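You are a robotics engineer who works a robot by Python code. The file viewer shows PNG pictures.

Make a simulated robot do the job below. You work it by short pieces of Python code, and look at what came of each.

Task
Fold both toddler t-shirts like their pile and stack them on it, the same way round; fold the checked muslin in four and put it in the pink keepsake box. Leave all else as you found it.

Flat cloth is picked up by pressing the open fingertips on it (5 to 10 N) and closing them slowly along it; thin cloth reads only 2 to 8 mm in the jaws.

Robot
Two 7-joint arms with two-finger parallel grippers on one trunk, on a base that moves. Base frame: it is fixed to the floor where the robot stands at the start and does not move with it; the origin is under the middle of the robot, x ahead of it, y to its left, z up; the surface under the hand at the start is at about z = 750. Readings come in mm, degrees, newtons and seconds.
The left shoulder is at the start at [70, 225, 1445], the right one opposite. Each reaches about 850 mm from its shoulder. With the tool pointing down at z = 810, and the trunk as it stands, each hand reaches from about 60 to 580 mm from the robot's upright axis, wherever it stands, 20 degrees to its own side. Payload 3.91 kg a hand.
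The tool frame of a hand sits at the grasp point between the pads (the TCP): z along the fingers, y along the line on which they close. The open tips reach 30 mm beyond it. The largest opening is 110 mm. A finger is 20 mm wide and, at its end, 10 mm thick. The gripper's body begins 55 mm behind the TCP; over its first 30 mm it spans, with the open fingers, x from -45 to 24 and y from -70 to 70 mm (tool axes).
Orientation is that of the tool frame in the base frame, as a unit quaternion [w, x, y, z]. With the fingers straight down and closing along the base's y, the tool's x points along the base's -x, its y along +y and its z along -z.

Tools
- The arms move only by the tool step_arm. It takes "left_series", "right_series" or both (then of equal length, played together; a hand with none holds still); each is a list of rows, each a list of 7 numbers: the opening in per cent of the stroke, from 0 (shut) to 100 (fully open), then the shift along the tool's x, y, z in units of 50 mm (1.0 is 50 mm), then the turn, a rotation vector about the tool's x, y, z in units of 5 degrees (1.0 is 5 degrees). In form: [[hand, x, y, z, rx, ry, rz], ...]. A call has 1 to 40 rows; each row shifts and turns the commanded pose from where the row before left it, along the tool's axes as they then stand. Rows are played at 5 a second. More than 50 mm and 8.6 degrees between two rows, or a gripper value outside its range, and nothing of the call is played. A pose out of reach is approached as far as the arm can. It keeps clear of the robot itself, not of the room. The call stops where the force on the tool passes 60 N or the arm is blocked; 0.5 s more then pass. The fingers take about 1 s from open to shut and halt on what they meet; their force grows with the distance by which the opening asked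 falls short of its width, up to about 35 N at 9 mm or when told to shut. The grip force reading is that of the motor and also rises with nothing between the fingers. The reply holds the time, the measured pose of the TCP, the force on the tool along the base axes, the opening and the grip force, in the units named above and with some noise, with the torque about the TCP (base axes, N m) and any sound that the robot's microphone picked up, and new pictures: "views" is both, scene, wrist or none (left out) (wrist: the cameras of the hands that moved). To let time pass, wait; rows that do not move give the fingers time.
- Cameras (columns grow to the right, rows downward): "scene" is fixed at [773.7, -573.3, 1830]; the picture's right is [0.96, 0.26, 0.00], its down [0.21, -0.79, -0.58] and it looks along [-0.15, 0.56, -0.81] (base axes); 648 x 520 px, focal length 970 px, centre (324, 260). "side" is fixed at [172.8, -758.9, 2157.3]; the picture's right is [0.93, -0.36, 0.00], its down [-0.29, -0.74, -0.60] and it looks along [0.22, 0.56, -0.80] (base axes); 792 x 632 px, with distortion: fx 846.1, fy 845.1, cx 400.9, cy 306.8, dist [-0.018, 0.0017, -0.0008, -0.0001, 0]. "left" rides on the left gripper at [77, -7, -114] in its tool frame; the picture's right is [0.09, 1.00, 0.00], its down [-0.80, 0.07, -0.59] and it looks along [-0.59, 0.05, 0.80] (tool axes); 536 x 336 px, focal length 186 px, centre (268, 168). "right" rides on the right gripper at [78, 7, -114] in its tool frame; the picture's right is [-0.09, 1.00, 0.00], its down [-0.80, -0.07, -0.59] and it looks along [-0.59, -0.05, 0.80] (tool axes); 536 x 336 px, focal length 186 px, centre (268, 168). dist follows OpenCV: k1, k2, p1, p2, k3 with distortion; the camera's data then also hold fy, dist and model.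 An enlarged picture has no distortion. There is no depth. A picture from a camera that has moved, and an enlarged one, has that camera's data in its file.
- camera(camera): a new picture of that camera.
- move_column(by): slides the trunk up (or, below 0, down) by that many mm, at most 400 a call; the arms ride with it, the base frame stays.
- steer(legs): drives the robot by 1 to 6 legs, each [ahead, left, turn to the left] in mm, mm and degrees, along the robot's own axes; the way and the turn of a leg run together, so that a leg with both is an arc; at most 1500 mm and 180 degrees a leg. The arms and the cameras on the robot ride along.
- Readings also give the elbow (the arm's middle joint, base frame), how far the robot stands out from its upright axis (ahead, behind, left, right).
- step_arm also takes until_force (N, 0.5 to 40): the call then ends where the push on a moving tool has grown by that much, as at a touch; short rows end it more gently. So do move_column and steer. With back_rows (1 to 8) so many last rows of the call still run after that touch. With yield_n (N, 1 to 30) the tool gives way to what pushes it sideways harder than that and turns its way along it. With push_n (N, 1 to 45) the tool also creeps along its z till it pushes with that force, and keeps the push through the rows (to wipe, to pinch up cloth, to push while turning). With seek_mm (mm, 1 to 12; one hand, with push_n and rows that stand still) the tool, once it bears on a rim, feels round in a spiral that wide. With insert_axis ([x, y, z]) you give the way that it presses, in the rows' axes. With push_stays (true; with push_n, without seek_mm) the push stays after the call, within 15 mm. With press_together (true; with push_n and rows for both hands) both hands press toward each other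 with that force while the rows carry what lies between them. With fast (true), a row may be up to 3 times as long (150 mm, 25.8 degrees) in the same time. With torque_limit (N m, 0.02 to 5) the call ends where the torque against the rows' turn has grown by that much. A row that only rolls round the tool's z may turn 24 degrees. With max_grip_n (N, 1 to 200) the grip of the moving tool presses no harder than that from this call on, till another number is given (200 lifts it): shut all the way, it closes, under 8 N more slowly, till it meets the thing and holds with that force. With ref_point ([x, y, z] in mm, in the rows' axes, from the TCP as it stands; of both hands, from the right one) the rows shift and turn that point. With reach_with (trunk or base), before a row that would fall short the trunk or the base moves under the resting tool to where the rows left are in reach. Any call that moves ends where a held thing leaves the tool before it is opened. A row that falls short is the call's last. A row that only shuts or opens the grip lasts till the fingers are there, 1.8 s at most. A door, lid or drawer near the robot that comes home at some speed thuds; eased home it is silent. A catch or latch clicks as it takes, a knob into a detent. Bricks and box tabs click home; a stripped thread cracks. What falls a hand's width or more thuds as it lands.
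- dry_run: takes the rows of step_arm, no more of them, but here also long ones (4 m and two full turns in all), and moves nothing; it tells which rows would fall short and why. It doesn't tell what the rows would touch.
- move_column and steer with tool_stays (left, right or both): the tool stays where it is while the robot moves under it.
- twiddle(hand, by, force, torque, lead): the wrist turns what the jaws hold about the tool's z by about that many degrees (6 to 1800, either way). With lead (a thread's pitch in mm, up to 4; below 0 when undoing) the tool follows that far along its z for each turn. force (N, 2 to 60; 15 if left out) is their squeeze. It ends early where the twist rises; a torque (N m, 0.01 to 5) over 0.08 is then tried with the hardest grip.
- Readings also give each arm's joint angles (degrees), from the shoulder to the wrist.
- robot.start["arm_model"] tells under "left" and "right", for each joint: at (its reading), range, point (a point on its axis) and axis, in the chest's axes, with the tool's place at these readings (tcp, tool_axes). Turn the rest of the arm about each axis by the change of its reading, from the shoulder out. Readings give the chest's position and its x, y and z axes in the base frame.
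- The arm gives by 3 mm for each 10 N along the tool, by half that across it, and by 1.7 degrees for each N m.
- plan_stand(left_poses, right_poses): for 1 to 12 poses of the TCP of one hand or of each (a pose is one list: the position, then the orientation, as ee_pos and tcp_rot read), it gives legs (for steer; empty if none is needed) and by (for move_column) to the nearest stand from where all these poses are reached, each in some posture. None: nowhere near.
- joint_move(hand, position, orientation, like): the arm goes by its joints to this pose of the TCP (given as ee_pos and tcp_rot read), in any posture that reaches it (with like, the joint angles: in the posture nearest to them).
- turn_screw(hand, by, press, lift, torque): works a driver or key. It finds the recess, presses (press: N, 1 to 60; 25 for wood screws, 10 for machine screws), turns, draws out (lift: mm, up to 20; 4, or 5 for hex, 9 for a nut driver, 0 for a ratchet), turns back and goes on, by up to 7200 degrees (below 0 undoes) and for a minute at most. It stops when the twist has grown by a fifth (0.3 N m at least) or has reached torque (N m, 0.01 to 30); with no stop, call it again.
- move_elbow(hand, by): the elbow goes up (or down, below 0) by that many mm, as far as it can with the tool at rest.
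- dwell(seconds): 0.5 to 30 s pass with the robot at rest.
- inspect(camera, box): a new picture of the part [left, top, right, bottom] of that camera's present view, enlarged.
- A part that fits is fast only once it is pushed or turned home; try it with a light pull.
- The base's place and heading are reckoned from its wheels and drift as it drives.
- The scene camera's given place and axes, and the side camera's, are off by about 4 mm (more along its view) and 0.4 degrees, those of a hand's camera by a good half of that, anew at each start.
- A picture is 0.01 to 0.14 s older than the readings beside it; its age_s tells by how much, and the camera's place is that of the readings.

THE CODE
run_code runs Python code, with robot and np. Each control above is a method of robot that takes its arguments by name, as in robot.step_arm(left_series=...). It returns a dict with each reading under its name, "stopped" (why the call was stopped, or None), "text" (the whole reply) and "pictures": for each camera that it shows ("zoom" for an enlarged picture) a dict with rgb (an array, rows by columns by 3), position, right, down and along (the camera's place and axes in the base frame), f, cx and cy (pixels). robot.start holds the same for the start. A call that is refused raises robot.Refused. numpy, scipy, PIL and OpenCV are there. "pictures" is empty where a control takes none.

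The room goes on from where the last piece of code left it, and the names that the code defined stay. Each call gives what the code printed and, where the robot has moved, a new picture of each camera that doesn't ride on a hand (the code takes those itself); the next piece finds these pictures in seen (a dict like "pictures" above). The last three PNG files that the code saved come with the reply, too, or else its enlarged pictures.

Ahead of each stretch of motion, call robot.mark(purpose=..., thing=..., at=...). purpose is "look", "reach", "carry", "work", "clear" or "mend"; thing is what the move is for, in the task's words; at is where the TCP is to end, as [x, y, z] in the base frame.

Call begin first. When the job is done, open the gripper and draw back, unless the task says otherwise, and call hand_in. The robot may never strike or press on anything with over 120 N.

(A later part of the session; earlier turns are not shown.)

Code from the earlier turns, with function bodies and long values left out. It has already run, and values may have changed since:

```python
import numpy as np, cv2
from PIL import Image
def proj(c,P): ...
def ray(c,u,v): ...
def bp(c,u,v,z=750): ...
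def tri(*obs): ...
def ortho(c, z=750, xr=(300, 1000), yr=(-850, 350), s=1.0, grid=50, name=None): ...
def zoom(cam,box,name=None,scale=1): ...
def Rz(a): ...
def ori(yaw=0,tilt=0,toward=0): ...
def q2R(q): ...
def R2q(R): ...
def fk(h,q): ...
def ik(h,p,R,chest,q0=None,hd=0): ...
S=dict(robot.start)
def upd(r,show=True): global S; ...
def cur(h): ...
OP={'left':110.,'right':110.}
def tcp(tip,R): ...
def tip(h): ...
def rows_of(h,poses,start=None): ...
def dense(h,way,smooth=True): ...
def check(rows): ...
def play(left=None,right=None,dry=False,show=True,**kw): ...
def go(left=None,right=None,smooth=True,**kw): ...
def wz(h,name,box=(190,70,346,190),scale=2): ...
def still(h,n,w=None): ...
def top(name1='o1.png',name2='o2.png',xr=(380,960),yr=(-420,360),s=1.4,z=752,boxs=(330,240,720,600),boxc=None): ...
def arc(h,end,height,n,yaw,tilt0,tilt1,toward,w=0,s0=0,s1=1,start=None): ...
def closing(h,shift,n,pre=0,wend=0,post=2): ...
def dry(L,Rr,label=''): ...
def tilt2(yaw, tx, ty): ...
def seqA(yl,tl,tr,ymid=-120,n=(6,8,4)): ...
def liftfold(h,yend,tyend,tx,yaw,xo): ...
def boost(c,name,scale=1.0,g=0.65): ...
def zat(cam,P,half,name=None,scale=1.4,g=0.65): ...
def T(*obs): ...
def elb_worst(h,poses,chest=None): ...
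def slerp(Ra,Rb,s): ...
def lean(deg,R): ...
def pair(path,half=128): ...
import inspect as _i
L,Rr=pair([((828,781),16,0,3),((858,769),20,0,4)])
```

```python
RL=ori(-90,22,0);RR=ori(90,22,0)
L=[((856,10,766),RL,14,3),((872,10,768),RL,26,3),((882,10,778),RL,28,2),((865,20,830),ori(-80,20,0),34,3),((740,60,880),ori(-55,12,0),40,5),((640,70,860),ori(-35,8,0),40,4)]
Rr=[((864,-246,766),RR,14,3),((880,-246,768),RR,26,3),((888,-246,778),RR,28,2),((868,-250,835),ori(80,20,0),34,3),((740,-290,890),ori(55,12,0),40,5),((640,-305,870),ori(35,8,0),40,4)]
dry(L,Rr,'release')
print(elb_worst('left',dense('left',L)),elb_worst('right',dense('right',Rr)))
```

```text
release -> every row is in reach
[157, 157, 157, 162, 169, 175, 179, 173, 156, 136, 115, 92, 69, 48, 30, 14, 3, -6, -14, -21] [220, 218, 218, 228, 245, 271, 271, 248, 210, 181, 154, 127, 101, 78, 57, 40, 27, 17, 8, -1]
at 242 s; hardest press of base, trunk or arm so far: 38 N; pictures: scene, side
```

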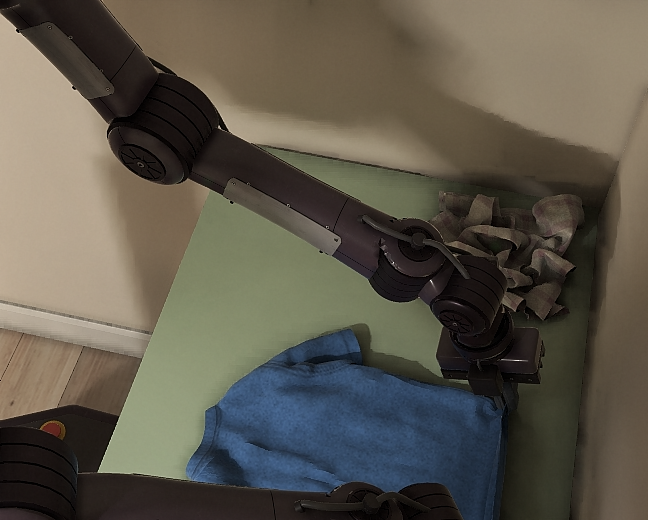

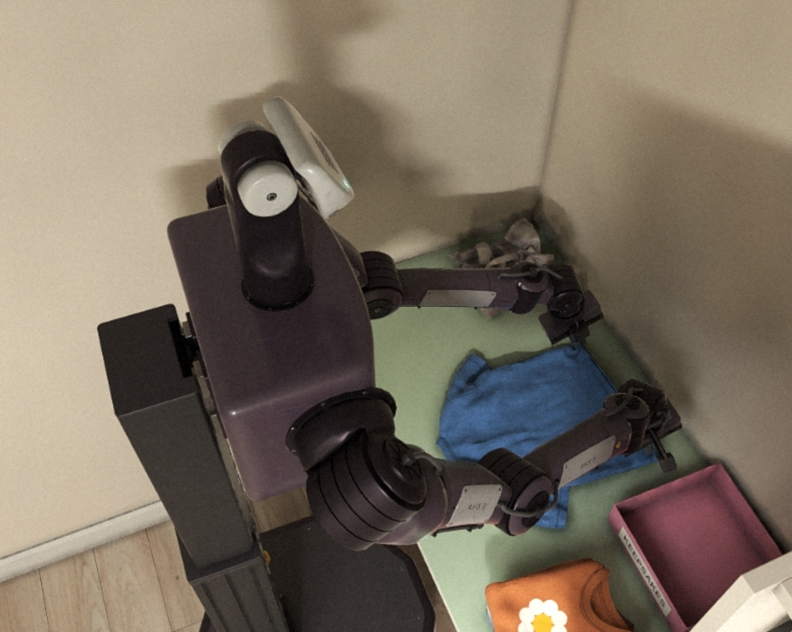

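```python
robot.mark(purpose="clear",thing="blue toddler t-shirt",at=[700,-118,880])
L=[((856,10,766),RL,14,3),((872,10,768),RL,26,3),((882,10,778),RL,28,2),((865,20,825),ori(-84,20,0),34,3),((700,62,850),ori(-56,12,0),38,7)]
Rr=[((864,-246,766),RR,14,3),((880,-246,768),RR,26,3),((888,-246,778),RR,28,2),((868,-250,830),ori(84,20,0),34,3),((700,-290,860),ori(56,12,0),38,7)]
go(L,Rr)
a,b=top(xr=(380,960),yr=(-420,360),s=1.4)
```

```text
t 245.8 stopped: None
  left [693.7  60.9 879. ] z [ 0.21  0.   -0.98] x [-0.55  0.83 -0.11] F [1.0, 0.5, 0.0] w 36.5 g 0.1 elb [291.0, 55.0, 1042.0] q [-1, 0, -1, 98, 7, -85, -63]
  right [ 693.8 -290.4  889.6] z [ 0.21 -0.   -0.98] x [-0.55 -0.83 -0.12] F [-1.8, -1.2, 0.7] w 36.0 g 0.1 elb [310.0, -405.0, 1044.0] q [3, 3, -17, 96, -5, -87, -33]
  base [203.2, -169.0, -0.2] chest [208.9, -167.8, 1342.0]
   ["left joints allow a turn about the tool's z of: [230.0, -110.0]", "right joints allow a turn about the tool's z of: [160.0, -250.0]", 'hardest press of base, trunk or arm so far: 38 N', 'stops so far: 1']
at 246 s; hardest press of base, trunk or arm so far: 38 N; pictures: scene, side, o1.png, o2.png
```

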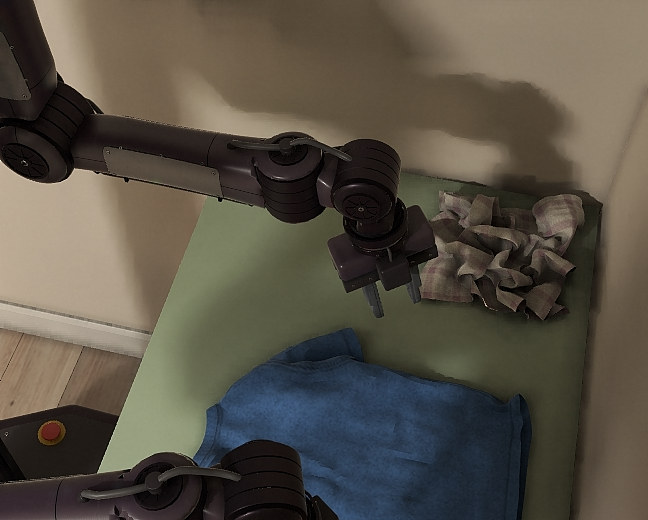

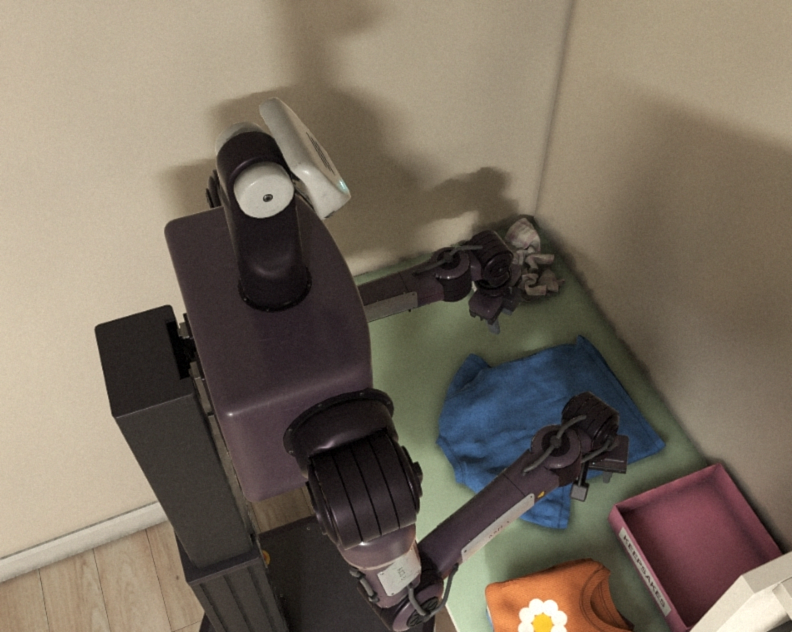

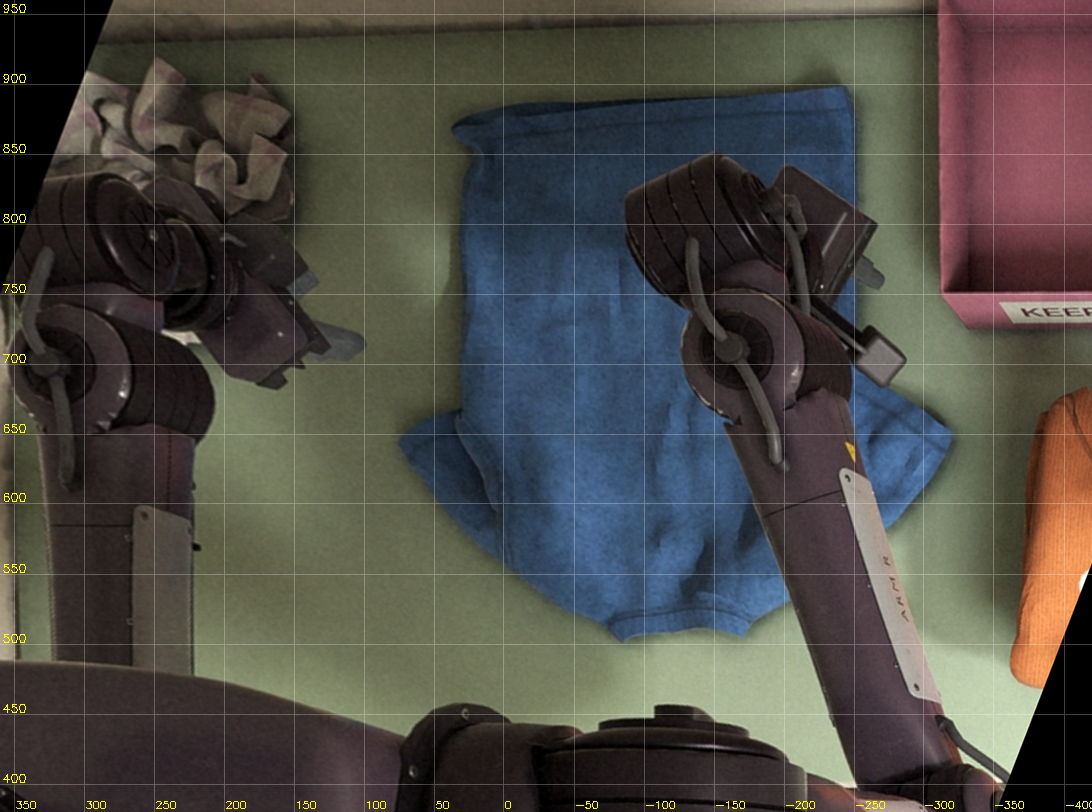

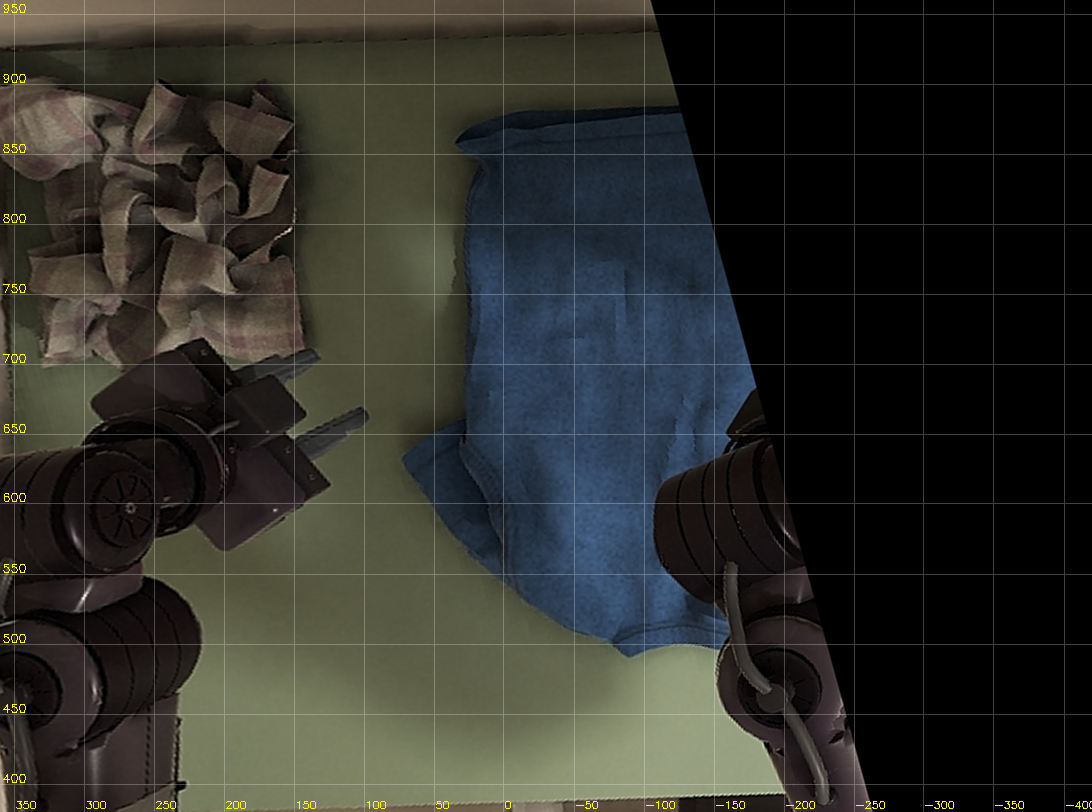

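```python
cl=robot.camera(camera='left')['pictures']['left'];cr=robot.camera(camera='right')['pictures']['right']
zl=zat('left',(630,50,755),130);zr=zat('right',(640,-285,755),130)
A=ortho(zl,754,(520,740),(-60,160),3.0,grid=20);B=ortho(zr,754,(520,740),(-400,-180),3.0,grid=20)
im=np.hstack([A,B]).astype(float);im=255*(im/255)**0.7
Image.fromarray(im.astype(np.uint8)).save('a.png')
s1=zat('scene',(620,20,755),130,'b.png',1.6)
s2=zat('side',(620,-260,755),130,'c.png',1.4)
```

```text
at 246 s; hardest press of base, trunk or arm so far: 38 N; pictures: a.png, b.png, c.png
```

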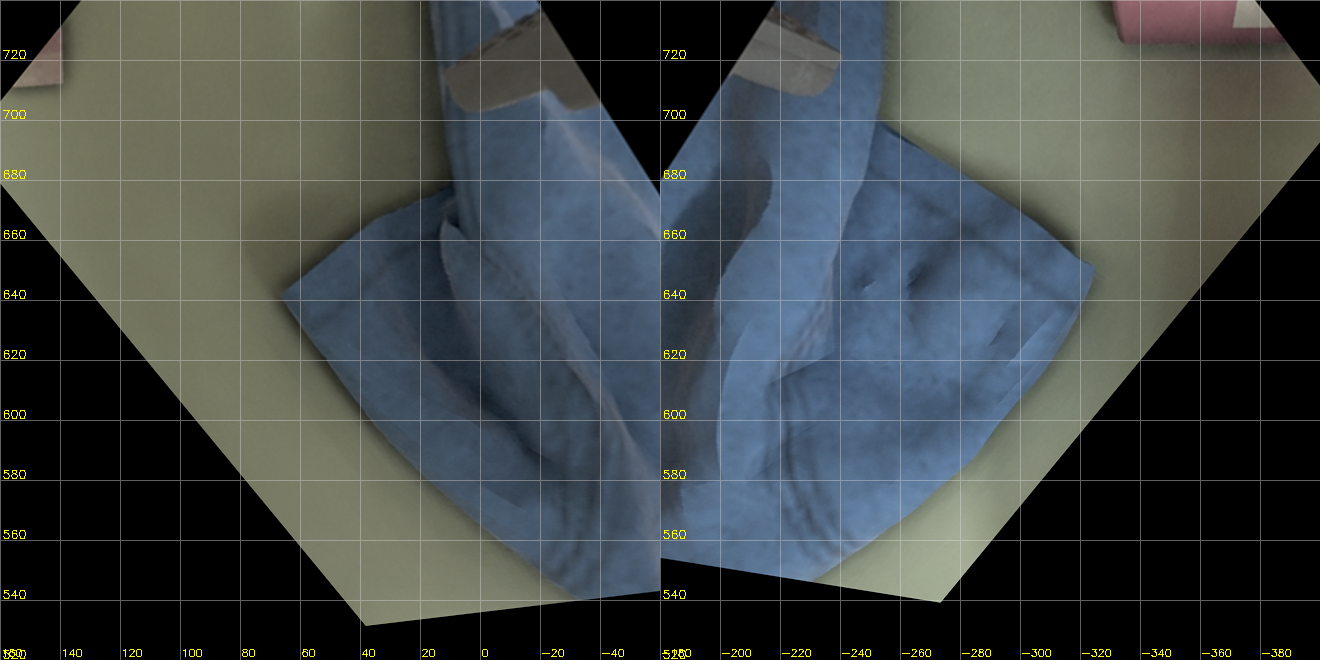

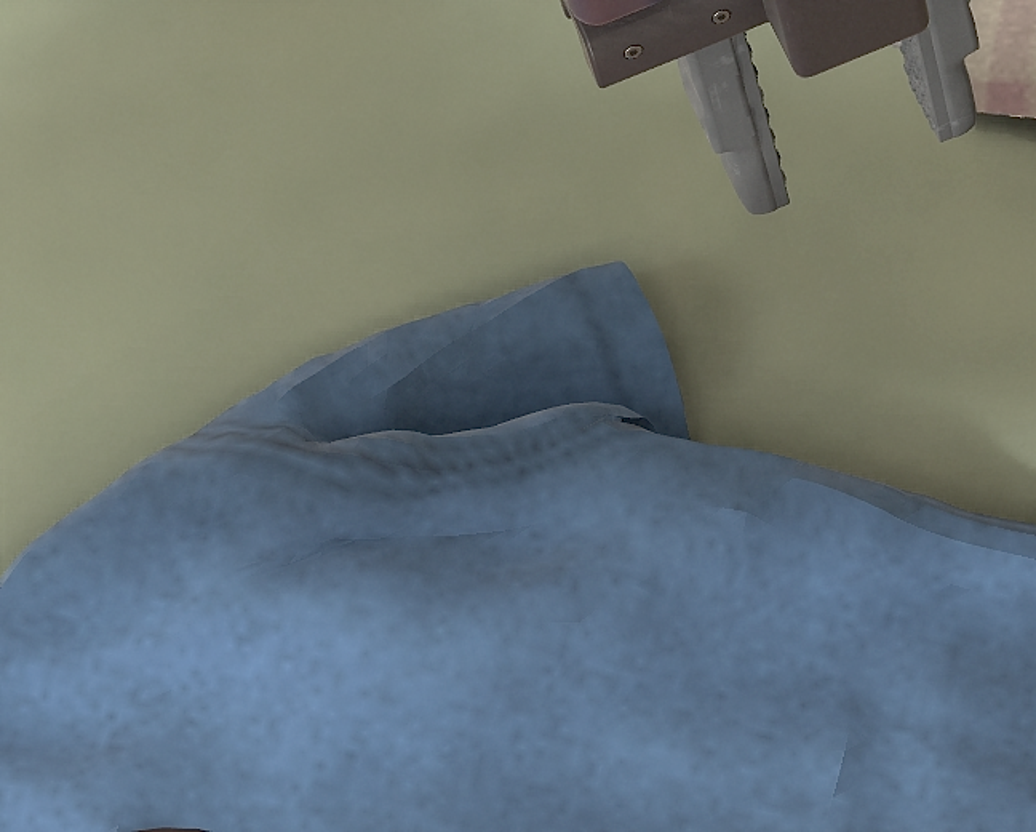

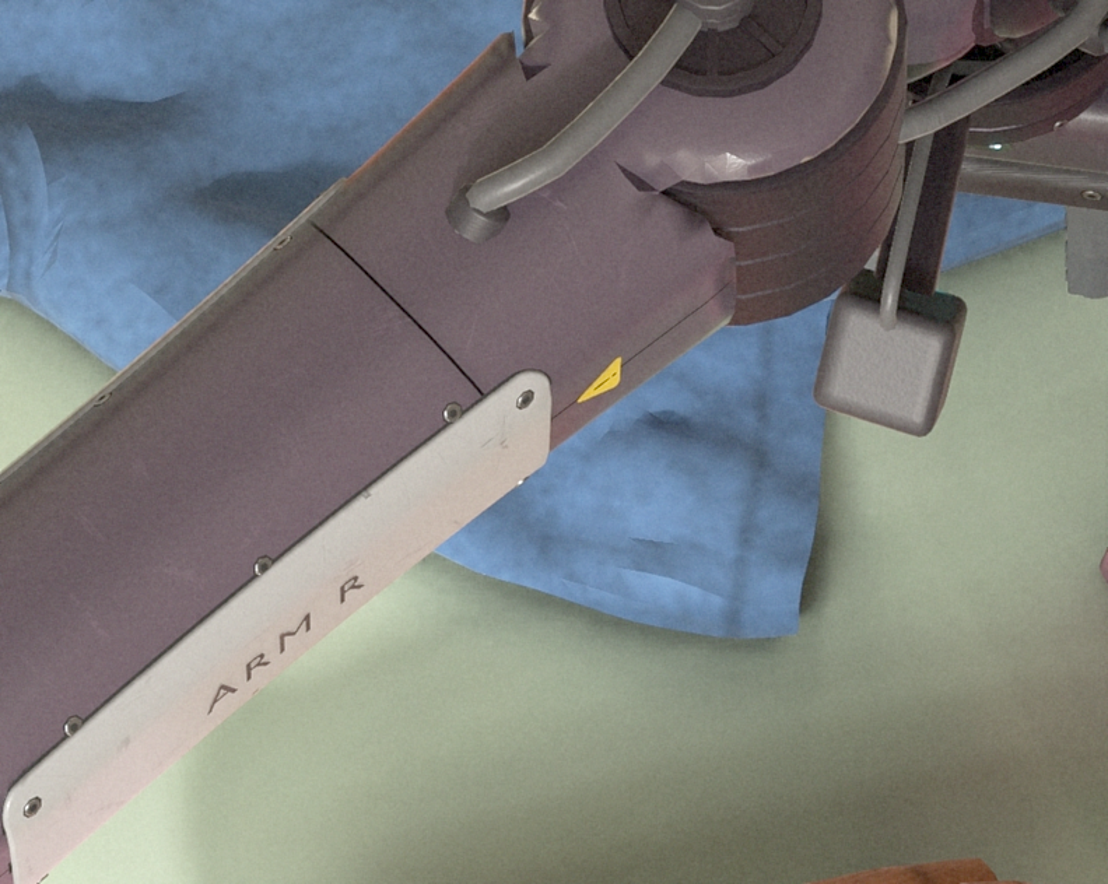

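```python
robot.mark(purpose="reach",thing="blue toddler t-shirt sleeves",at=[641,45,788])
RL=ori(-53,4,217);RR=ori(54,4,144)
L=[((655,50,810),RL,37,4),((641.5,46,778),RL,37,3),((641.5,46,758),RL,37,3)]
Rr=[((665,-295,815),RR,36,4),((653,-296,778),RR,36,3),((653,-296,758),RR,36,3)]
go(L,Rr)
wz('left','a.png',box=(170,50,366,200),scale=1.5);wz('right','b.png',box=(170,50,366,200),scale=1.5)
```

```text
t 248.7 stopped: None
  left [642.7  47.4 788.5] z [-0.06 -0.04 -1.  ] x [-0.6  0.8 -0. ] F [0.7, -0.1, -0.4] w 36.5 g 0.0 elb [296.0, 42.0, 1043.0] q [0, -3, 1, 83, 7, -86, -61]
  right [ 653.9 -297.6  787.7] z [-0.06  0.04 -1.  ] x [-0.59 -0.81  0.  ] F [0.4, -0.7, 1.7] w 36.0 g 0.0 elb [315.0, -375.0, 1045.0] q [4, -3, -9, 78, -7, -85, -37]
  base [203.2, -169.0, -0.2] chest [208.2, -167.8, 1342.0]
   ["left joints allow a turn about the tool's z of: [230.0, -90.0]", "right joints allow a turn about the tool's z of: [90.0, -280.0]", 'hardest press of base, trunk or arm so far: 38 N', 'stops so far: 1']
at 249 s; hardest press of base, trunk or arm so far: 38 N; pictures: scene, side, a.png, b.png
```

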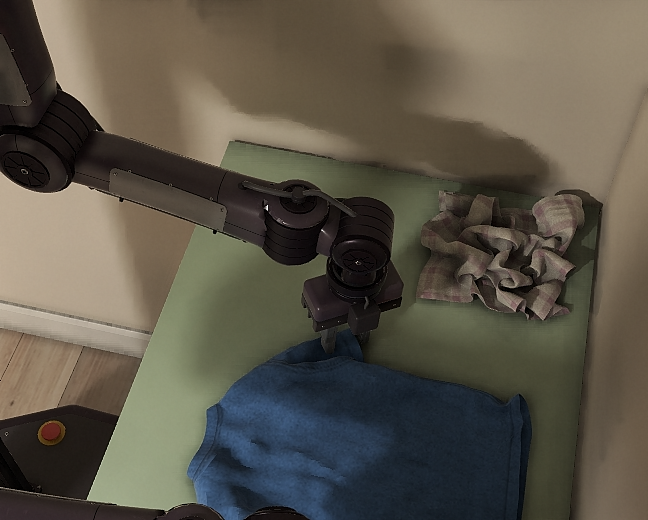

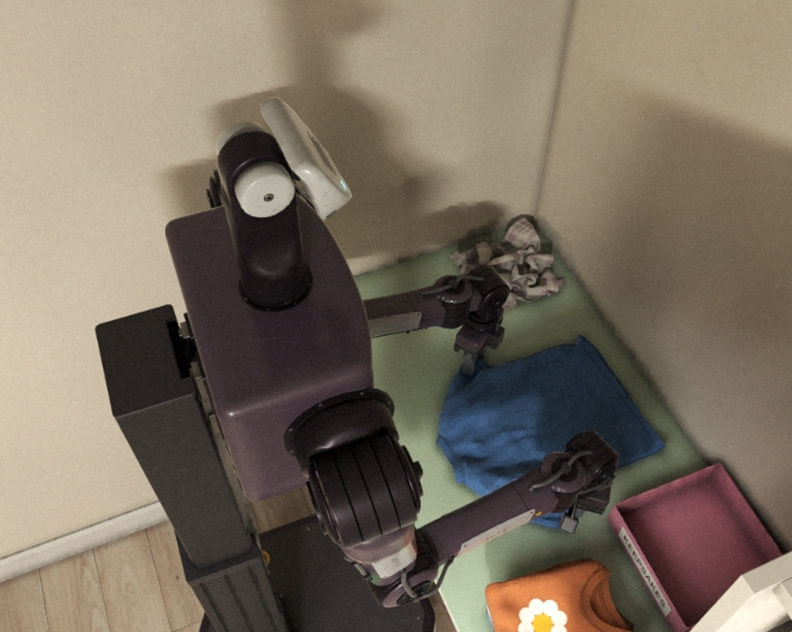

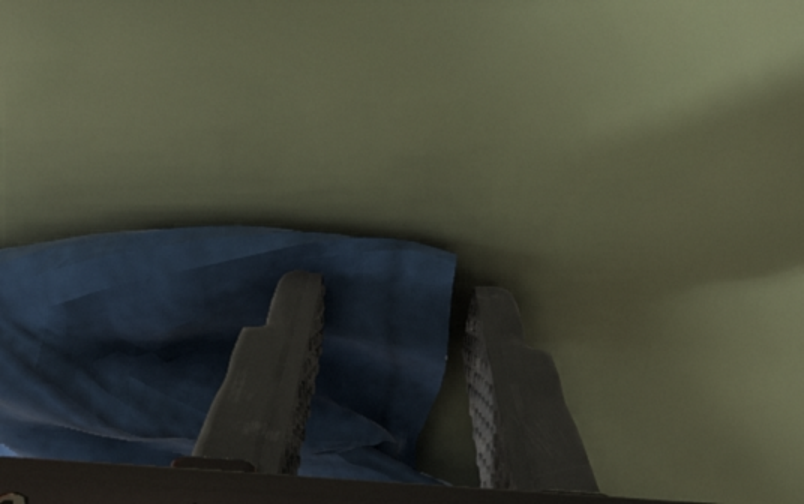

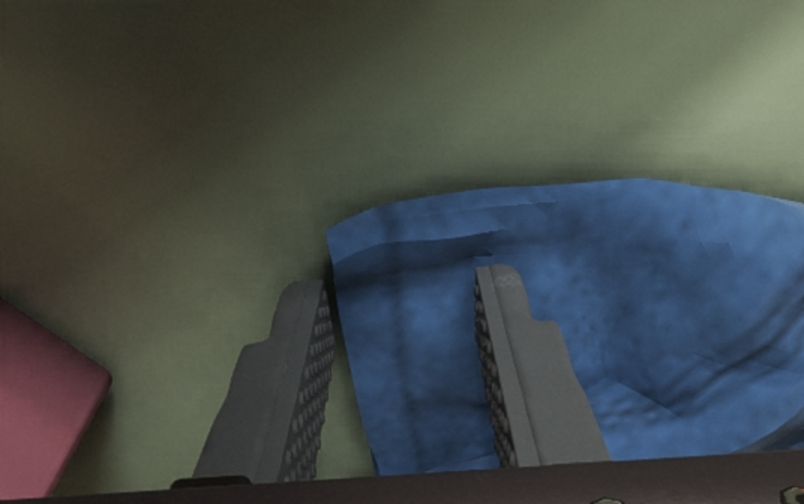

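```python
robot.mark(purpose="work",thing="blue toddler t-shirt sleeves",at=[604,78,795])
play(closing('left',(-0.8*14,-0.6*14,0),8,pre=5),closing('right',(-0.81*14,0.58*14,0),8,pre=5),push_n=7)
print(tip('left'),tip('right'))
wz('left','a.png',box=(170,50,366,200),scale=1.2);wz('right','b.png',box=(170,50,366,200),scale=1.2)
```

```text
t 251.9 stopped: None
  left [632.8  39.1 781.4] z [-0.05 -0.04 -1.  ] x [-0.6  0.8 -0. ] F [2.2, 3.5, 8.1] w 5.5 g 4.4 elb [287.0, 40.0, 1042.0] q [-1, -3, 0, 84, 7, -85, -60]
  right [ 644.2 -289.2  781.5] z [-0.05  0.04 -1.  ] x [-0.59 -0.81 -0.  ] F [2.9, -2.0, 5.4] w 5.5 g 6.2 elb [307.0, -376.0, 1044.0] q [3, -3, -11, 78, -7, -84, -36]
  base [203.2, -169.0, -0.2] chest [207.1, -168.0, 1342.1]
   ["left joints allow a turn about the tool's z of: [270.0, -80.0]", "right joints allow a turn about the tool's z of: [80.0, -280.0]", 'hardest press of base, trunk or arm so far: 38 N', 'stops so far: 1']
[631.3   37.84 751.46] [ 642.71 -288.01  751.56]
at 252 s; hardest press of base, trunk or arm so far: 38 N; pictures: scene, side, a.png, b.png
```

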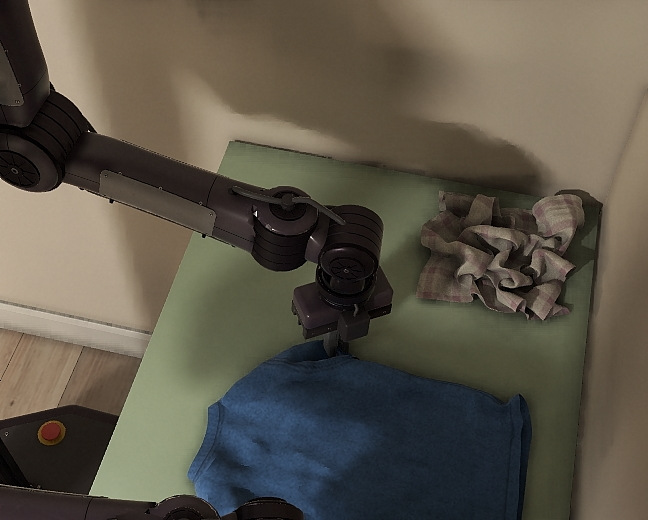

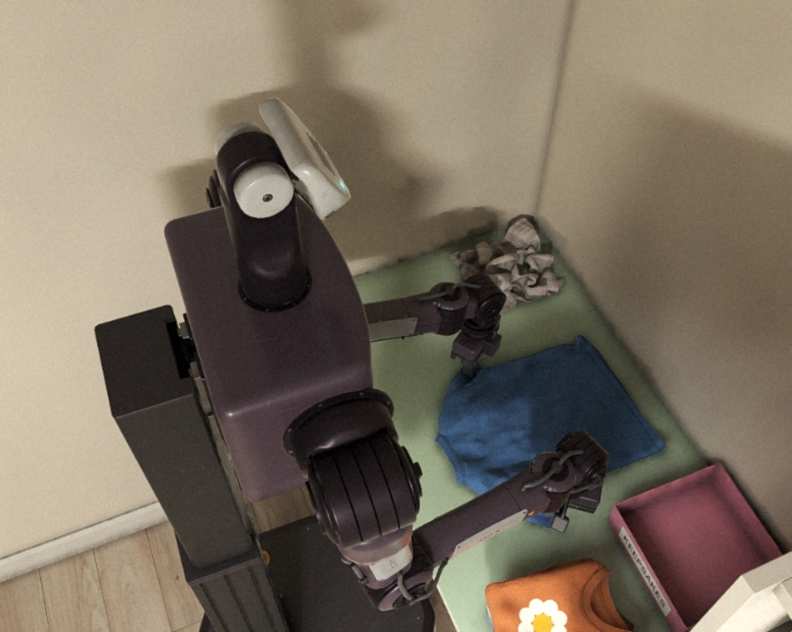

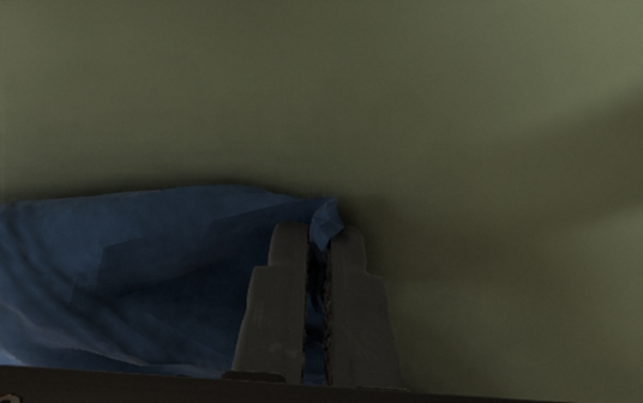

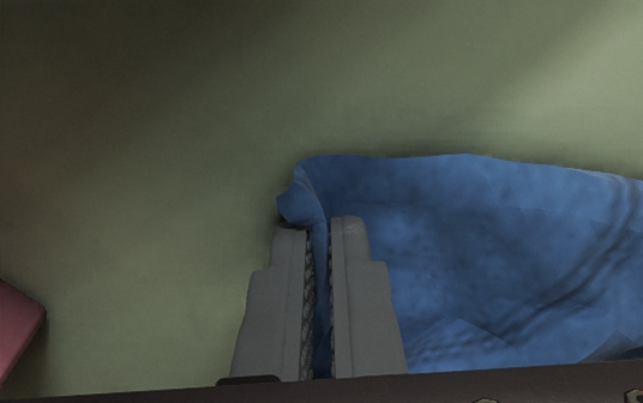

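```python
RL=ori(-32,10,238);RR=ori(34,10,124)
L=[((631,39,757),None,0,2),((622,56,772),slerp(cur('left')[1],RL,0.5) if False else ori(-43,7,228),0,3),((604,78,770),RL,0,4)]
Rr=[((642,-289,757),None,0,2),((632,-305,772),ori(44,7,134),0,3),((613,-324,770),RR,0,4)]
go(L,Rr)
a,b=top(xr=(380,960),yr=(-420,360),s=1.4)
wz('left','a.png',box=(60,30,400,220),scale=1.2)
```

```text
t 254.2 stopped: None
  left [604.9  81.4 796. ] z [-0.1  -0.15 -0.98] x [-0.85  0.53  0.01] F [1.2, -0.6, -0.7] w 3.2 g 34.6 elb [278.0, 21.0, 1044.0] q [-3, -8, 13, 89, 12, -91, -56]
  right [ 614.5 -328.2  796.4] z [-0.1   0.14 -0.98] x [-0.83 -0.56  0.01] F [1.9, 1.3, 1.1] w 3.5 g 35.4 elb [276.0, -351.0, 1044.0] q [-3, -8, 2, 87, -3, -90, -33]
  base [203.2, -169.0, -0.2] chest [207.6, -167.8, 1342.0]
   ["left joints allow a turn about the tool's z of: [200.0, -150.0]", "right joints allow a turn about the tool's z of: [90.0, -240.0]", 'hardest press of base, trunk or arm so far: 38 N', 'stops so far: 1']
at 254 s; hardest press of base, trunk or arm so far: 38 N; pictures: scene, side, o1.png, o2.png, a.png
```

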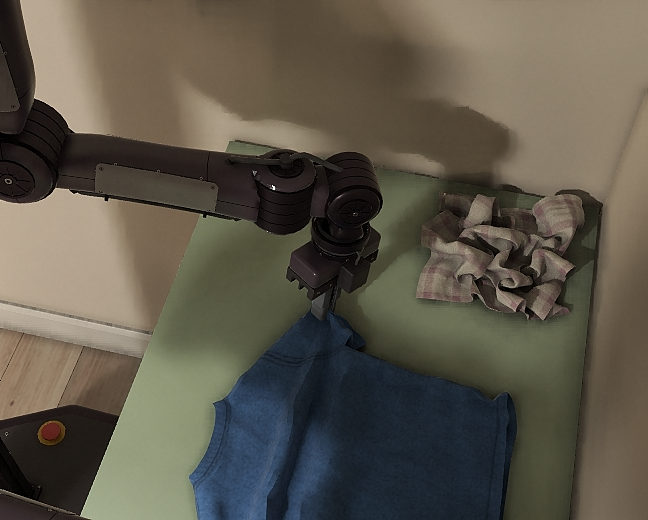

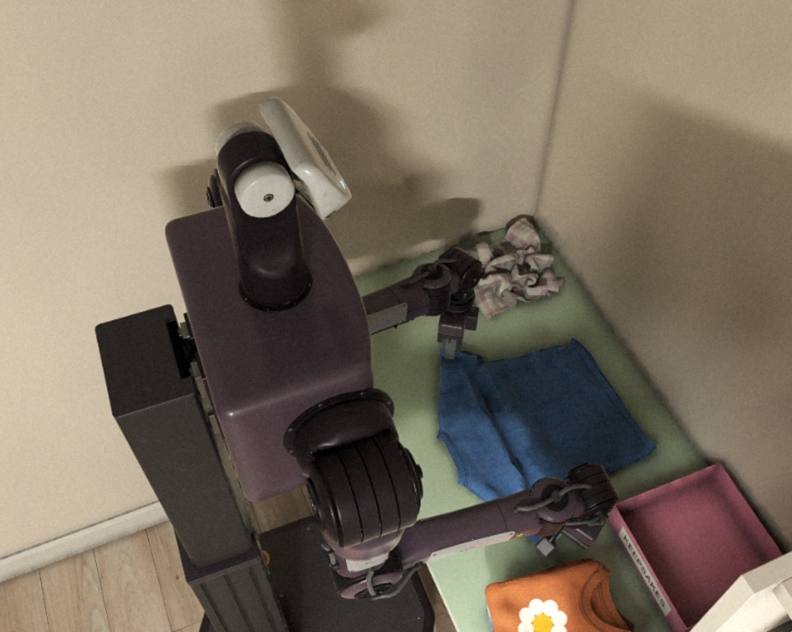

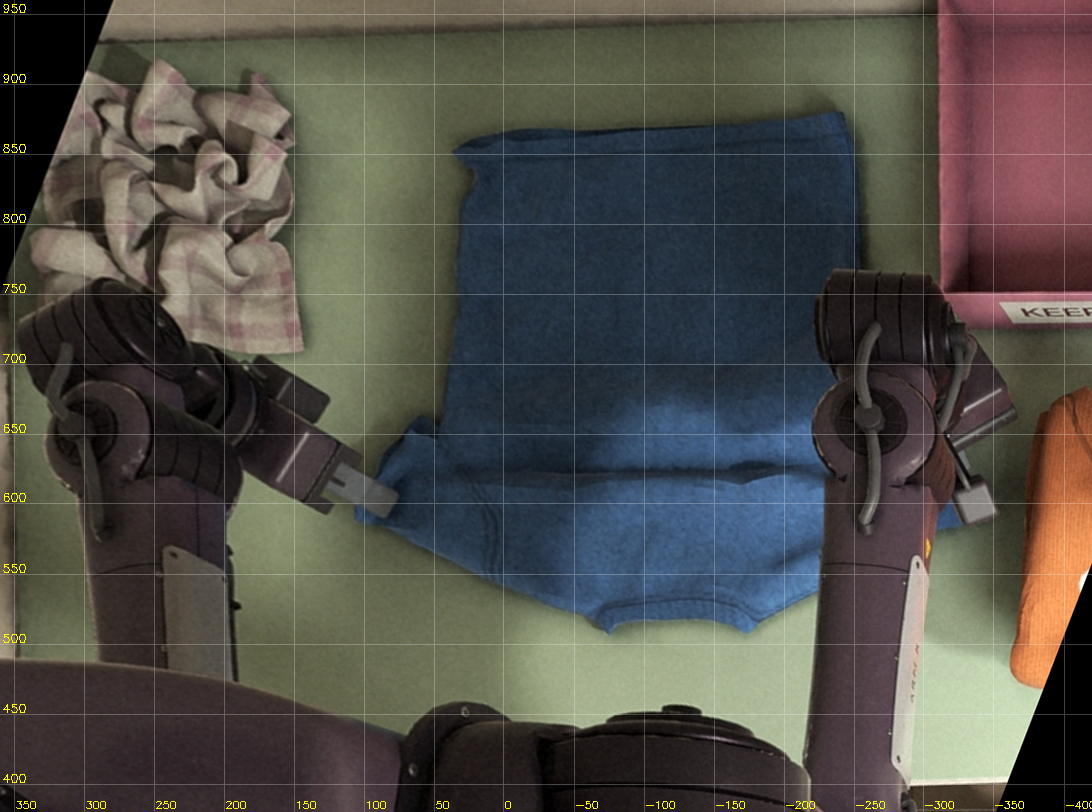

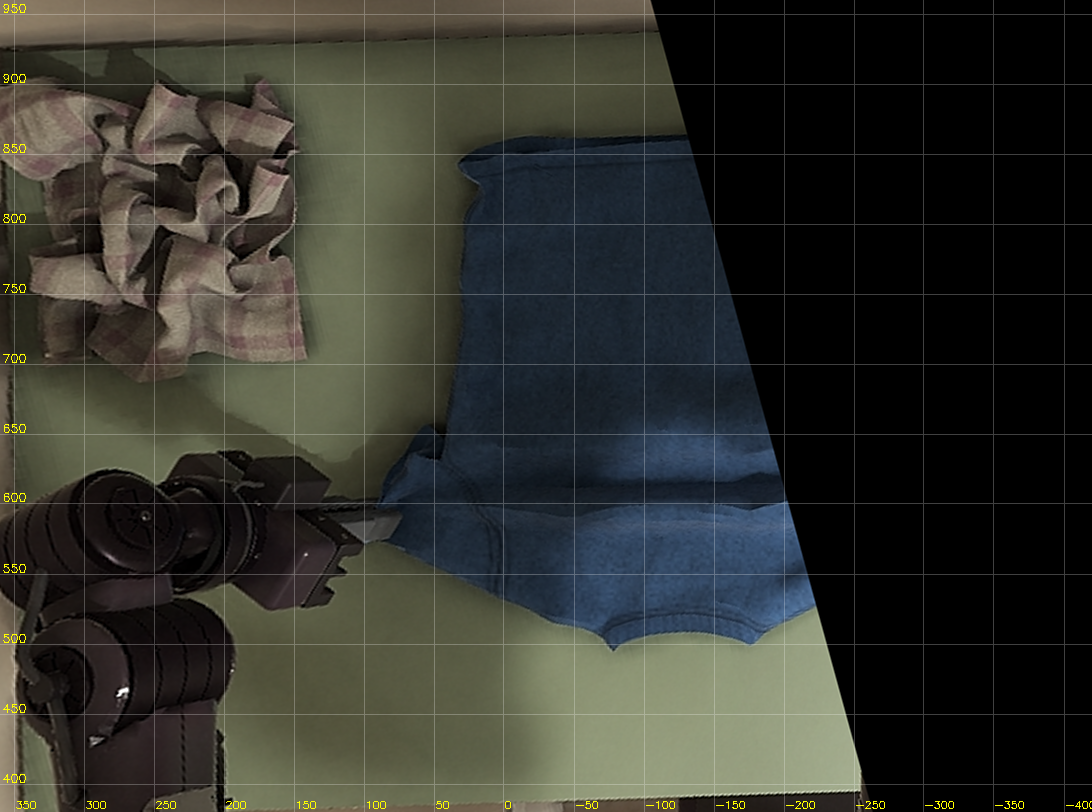

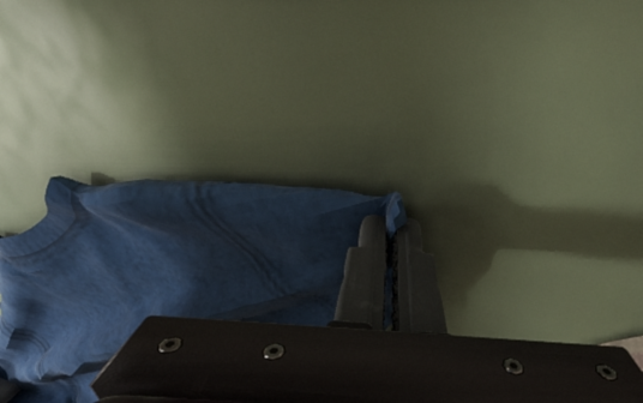

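```python
robot.mark(purpose="clear",thing="blue toddler t-shirt sleeves",at=[800,20,860])
RL=ori(-35,6,235);RR=ori(36,6,126)
L=[((610,76,767),RL,0,2),((613,80,764),RL,18,3),((626,98,765),RL,26,3),((636,108,780),RL,28,2),((680,90,835),ori(-20,4,0),34,3),((790,30,850),ori(3,8,0),36,5)]
Rr=[((620,-321,767),RR,0,2),((623,-325,764),RR,18,3),((636,-342,765),RR,26,3),((644,-346,782),RR,28,2),((680,-300,850),ori(20,4,0),34,3),((800,-245,860),ori(3,8,0),36,5)]
dry(L,Rr)
print(elb_worst('left',dense('left',L)),elb_worst('right',dense('right',Rr)))
go(L,Rr)
a,b=top(xr=(380,960),yr=(-420,360),s=1.4)
zl=zat('left',(810,10,755),130);zr=zat('right',(820,-235,755),130)
A=ortho(zl,754,(700,920),(-100,120),3.0,grid=20);B=ortho(zr,754,(700,920),(-340,-120),3.0,grid=20)
im=np.hstack([A,B]).astype(float);im=255*(im/255)**0.7
Image.fromarray(im.astype(np.uint8)).save('a.png')
```

```text
-> every row is in reach
[4, 5, 6, 6, 7, 6, 6, 5, 3, 2, -1, -1, 3, 13, 27, 42, 58, 76] [20, 23, 24, 24, 24, 23, 22, 20, 18, 17, 17, 22, 32, 46, 63, 81, 102, 125]
t 259.1 stopped: None
  left [785.7  30.4 881.1] z [ 0.14 -0.   -0.99] x [-0.99 -0.05 -0.14] F [0.8, 1.3, 0.6] w 36.5 g 0.0 elb [401.0, 32.0, 1071.0] q [21, -4, -5, 72, 30, -84, -21]
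  right [ 796.8 -245.5  889.7] z [ 0.14  0.   -0.99] x [-0.99 -0.05 -0.14] F [-0.2, -1.6, 1.0] w 36.5 g 0.1 elb [422.0, -346.0, 1085.0] q [26, -8, -18, 65, 16, -84, 1]
  base [203.2, -169.0, -0.2] chest [210.0, -167.7, 1342.0]
   ["left joints allow a turn about the tool's z of: [320.0, -60.0]", "right joints allow a turn about the tool's z of: [20.0, -330.0]", 'hardest press of base, trunk or arm so far: 38 N', 'stops so far: 1']
at 259 s; hardest press of base, trunk or arm so far: 38 N; pictures: scene, side, o1.png, o2.png, a.png
```

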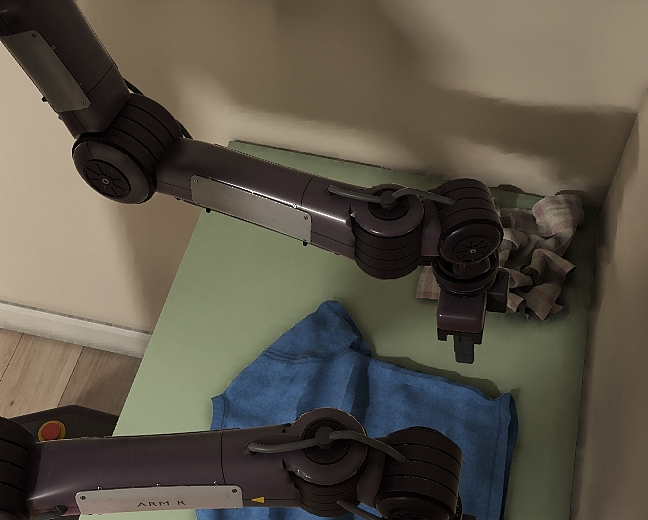

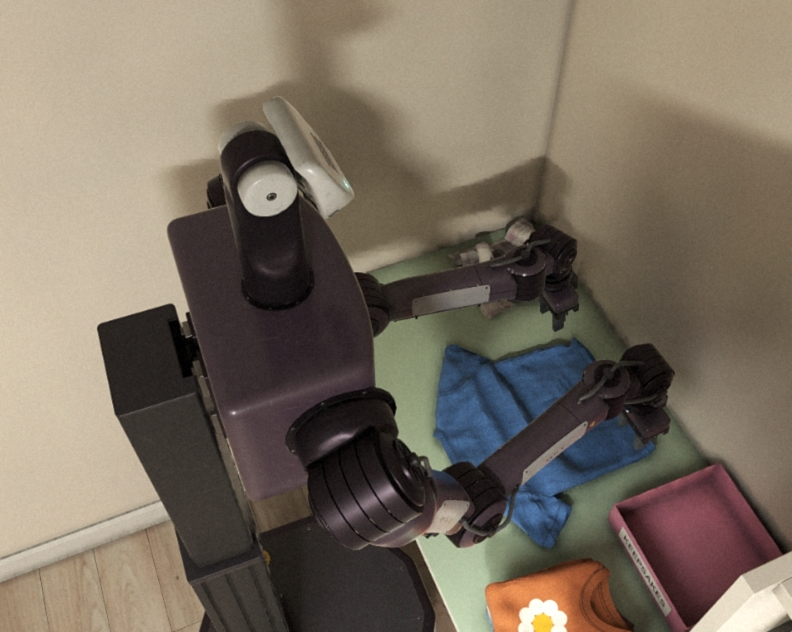

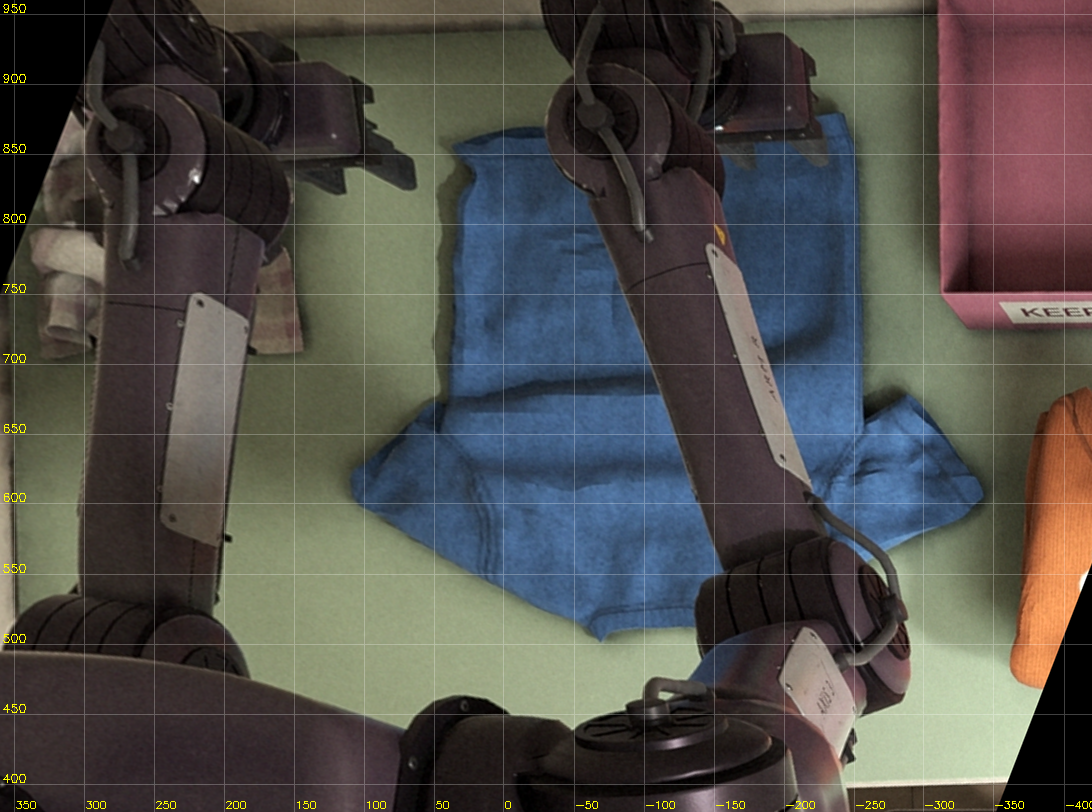

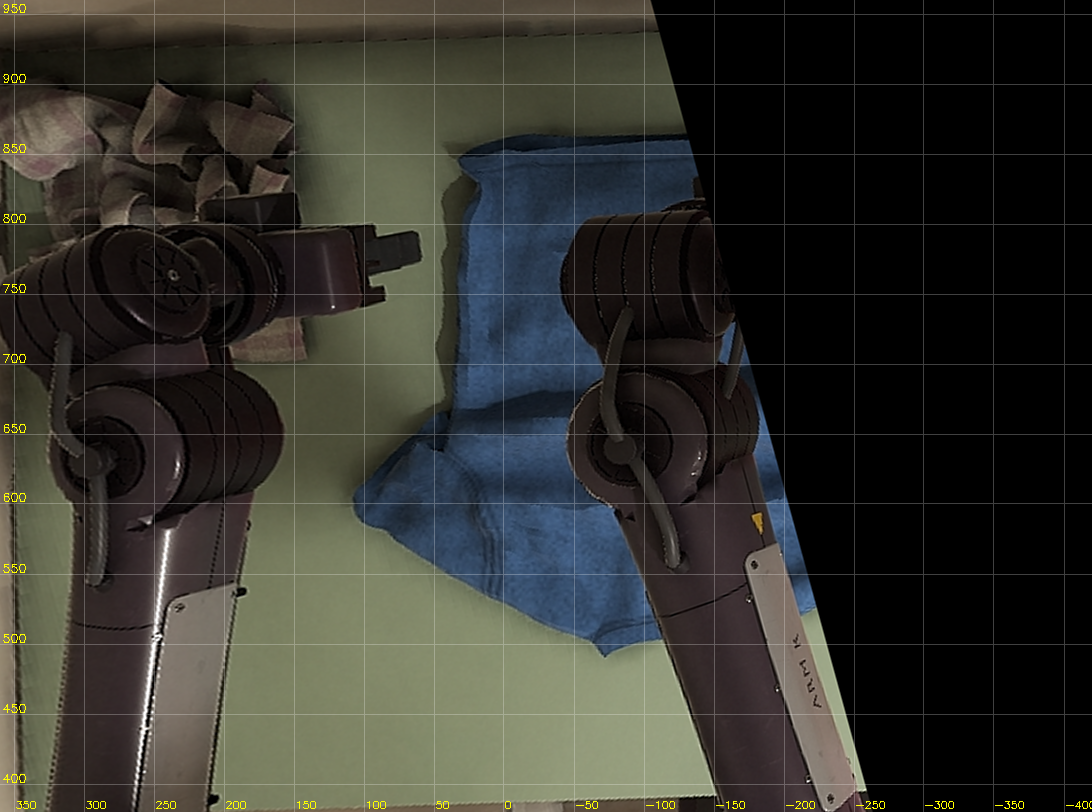

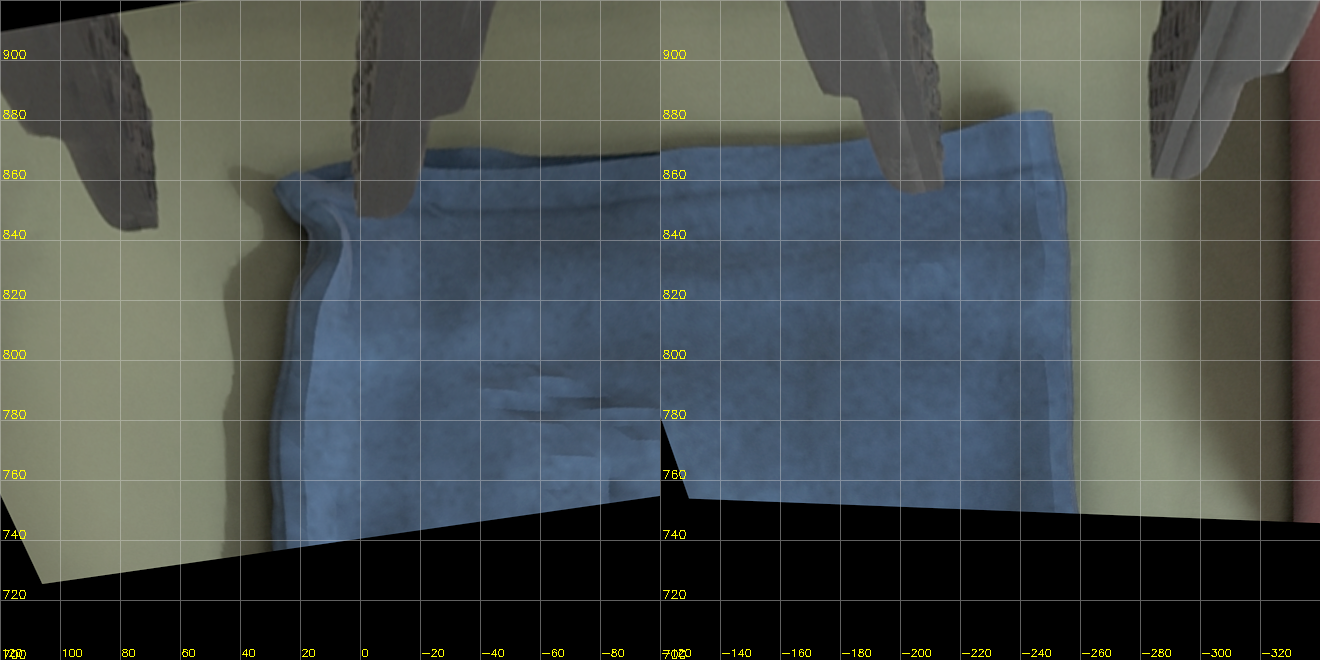

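```python
robot.mark(purpose="reach",thing="blue toddler t-shirt side edges",at=[815,15,788])
RL=ori(3,6,-60);RR=ori(3,6,60)
L=[((810,18,800),RL,32,3),((815,15,775),RL,32,2),((815,15,758),RL,32,3)]
Rr=[((824,-245,805),RR,32,3),((829,-245,775),RR,32,2),((829,-245,758),RR,32,3)]
dry(L,Rr)
go(L,Rr)
wz('left','a.png',box=(170,50,366,200),scale=1.3);wz('right','b.png',box=(170,50,366,200),scale=1.3)
```

```text
-> right hand would fall short: row 8 (row 8: joint 4 at its end (1 is at the shoulder); short by 7.0 mm and 0.0 degrees; the last pose is in reach with the trunk moved by -150.0 mm; with reach_with the robot looks for a place from which the rows are in reach)
t 261.9 stopped: None
  left [814.6  18.3 787.4] z [ 0.05 -0.09 -0.99] x [-1.   -0.06 -0.05] F [0.7, 0.7, -0.1] w 33.6 g 0.0 elb [469.0, 20.0, 1115.0] q [37, -8, 10, 35, 18, -67, -18]
  right [ 829.5 -247.3  793.1] z [ 0.06  0.09 -0.99] x [-1.   -0.05 -0.06] F [0.3, -0.5, 1.2] w 33.6 g 0.1 elb [530.0, -334.0, 1196.0] q [57, -11, -2, 0, 0, -53, 7]
  base [203.2, -169.0, -0.2] chest [210.8, -167.7, 1341.2]
   ['right hand out of reach, approached as far as the arm can: row 8 (row 8: joint 4 at its end (1 is at the shoulder); short by 7.0 mm and 0.0 degrees)', "left joints allow a turn about the tool's z of: [230.0, -220.0]", "right joints allow a turn about the tool's z of: [170.0, -190.0]", 'hardest press of base, trunk or arm so far: 38 N', 'stops so far: 1']
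at 262 s; hardest press of base, trunk or arm so far: 38 N; pictures: scene, side, a.png, b.png
```

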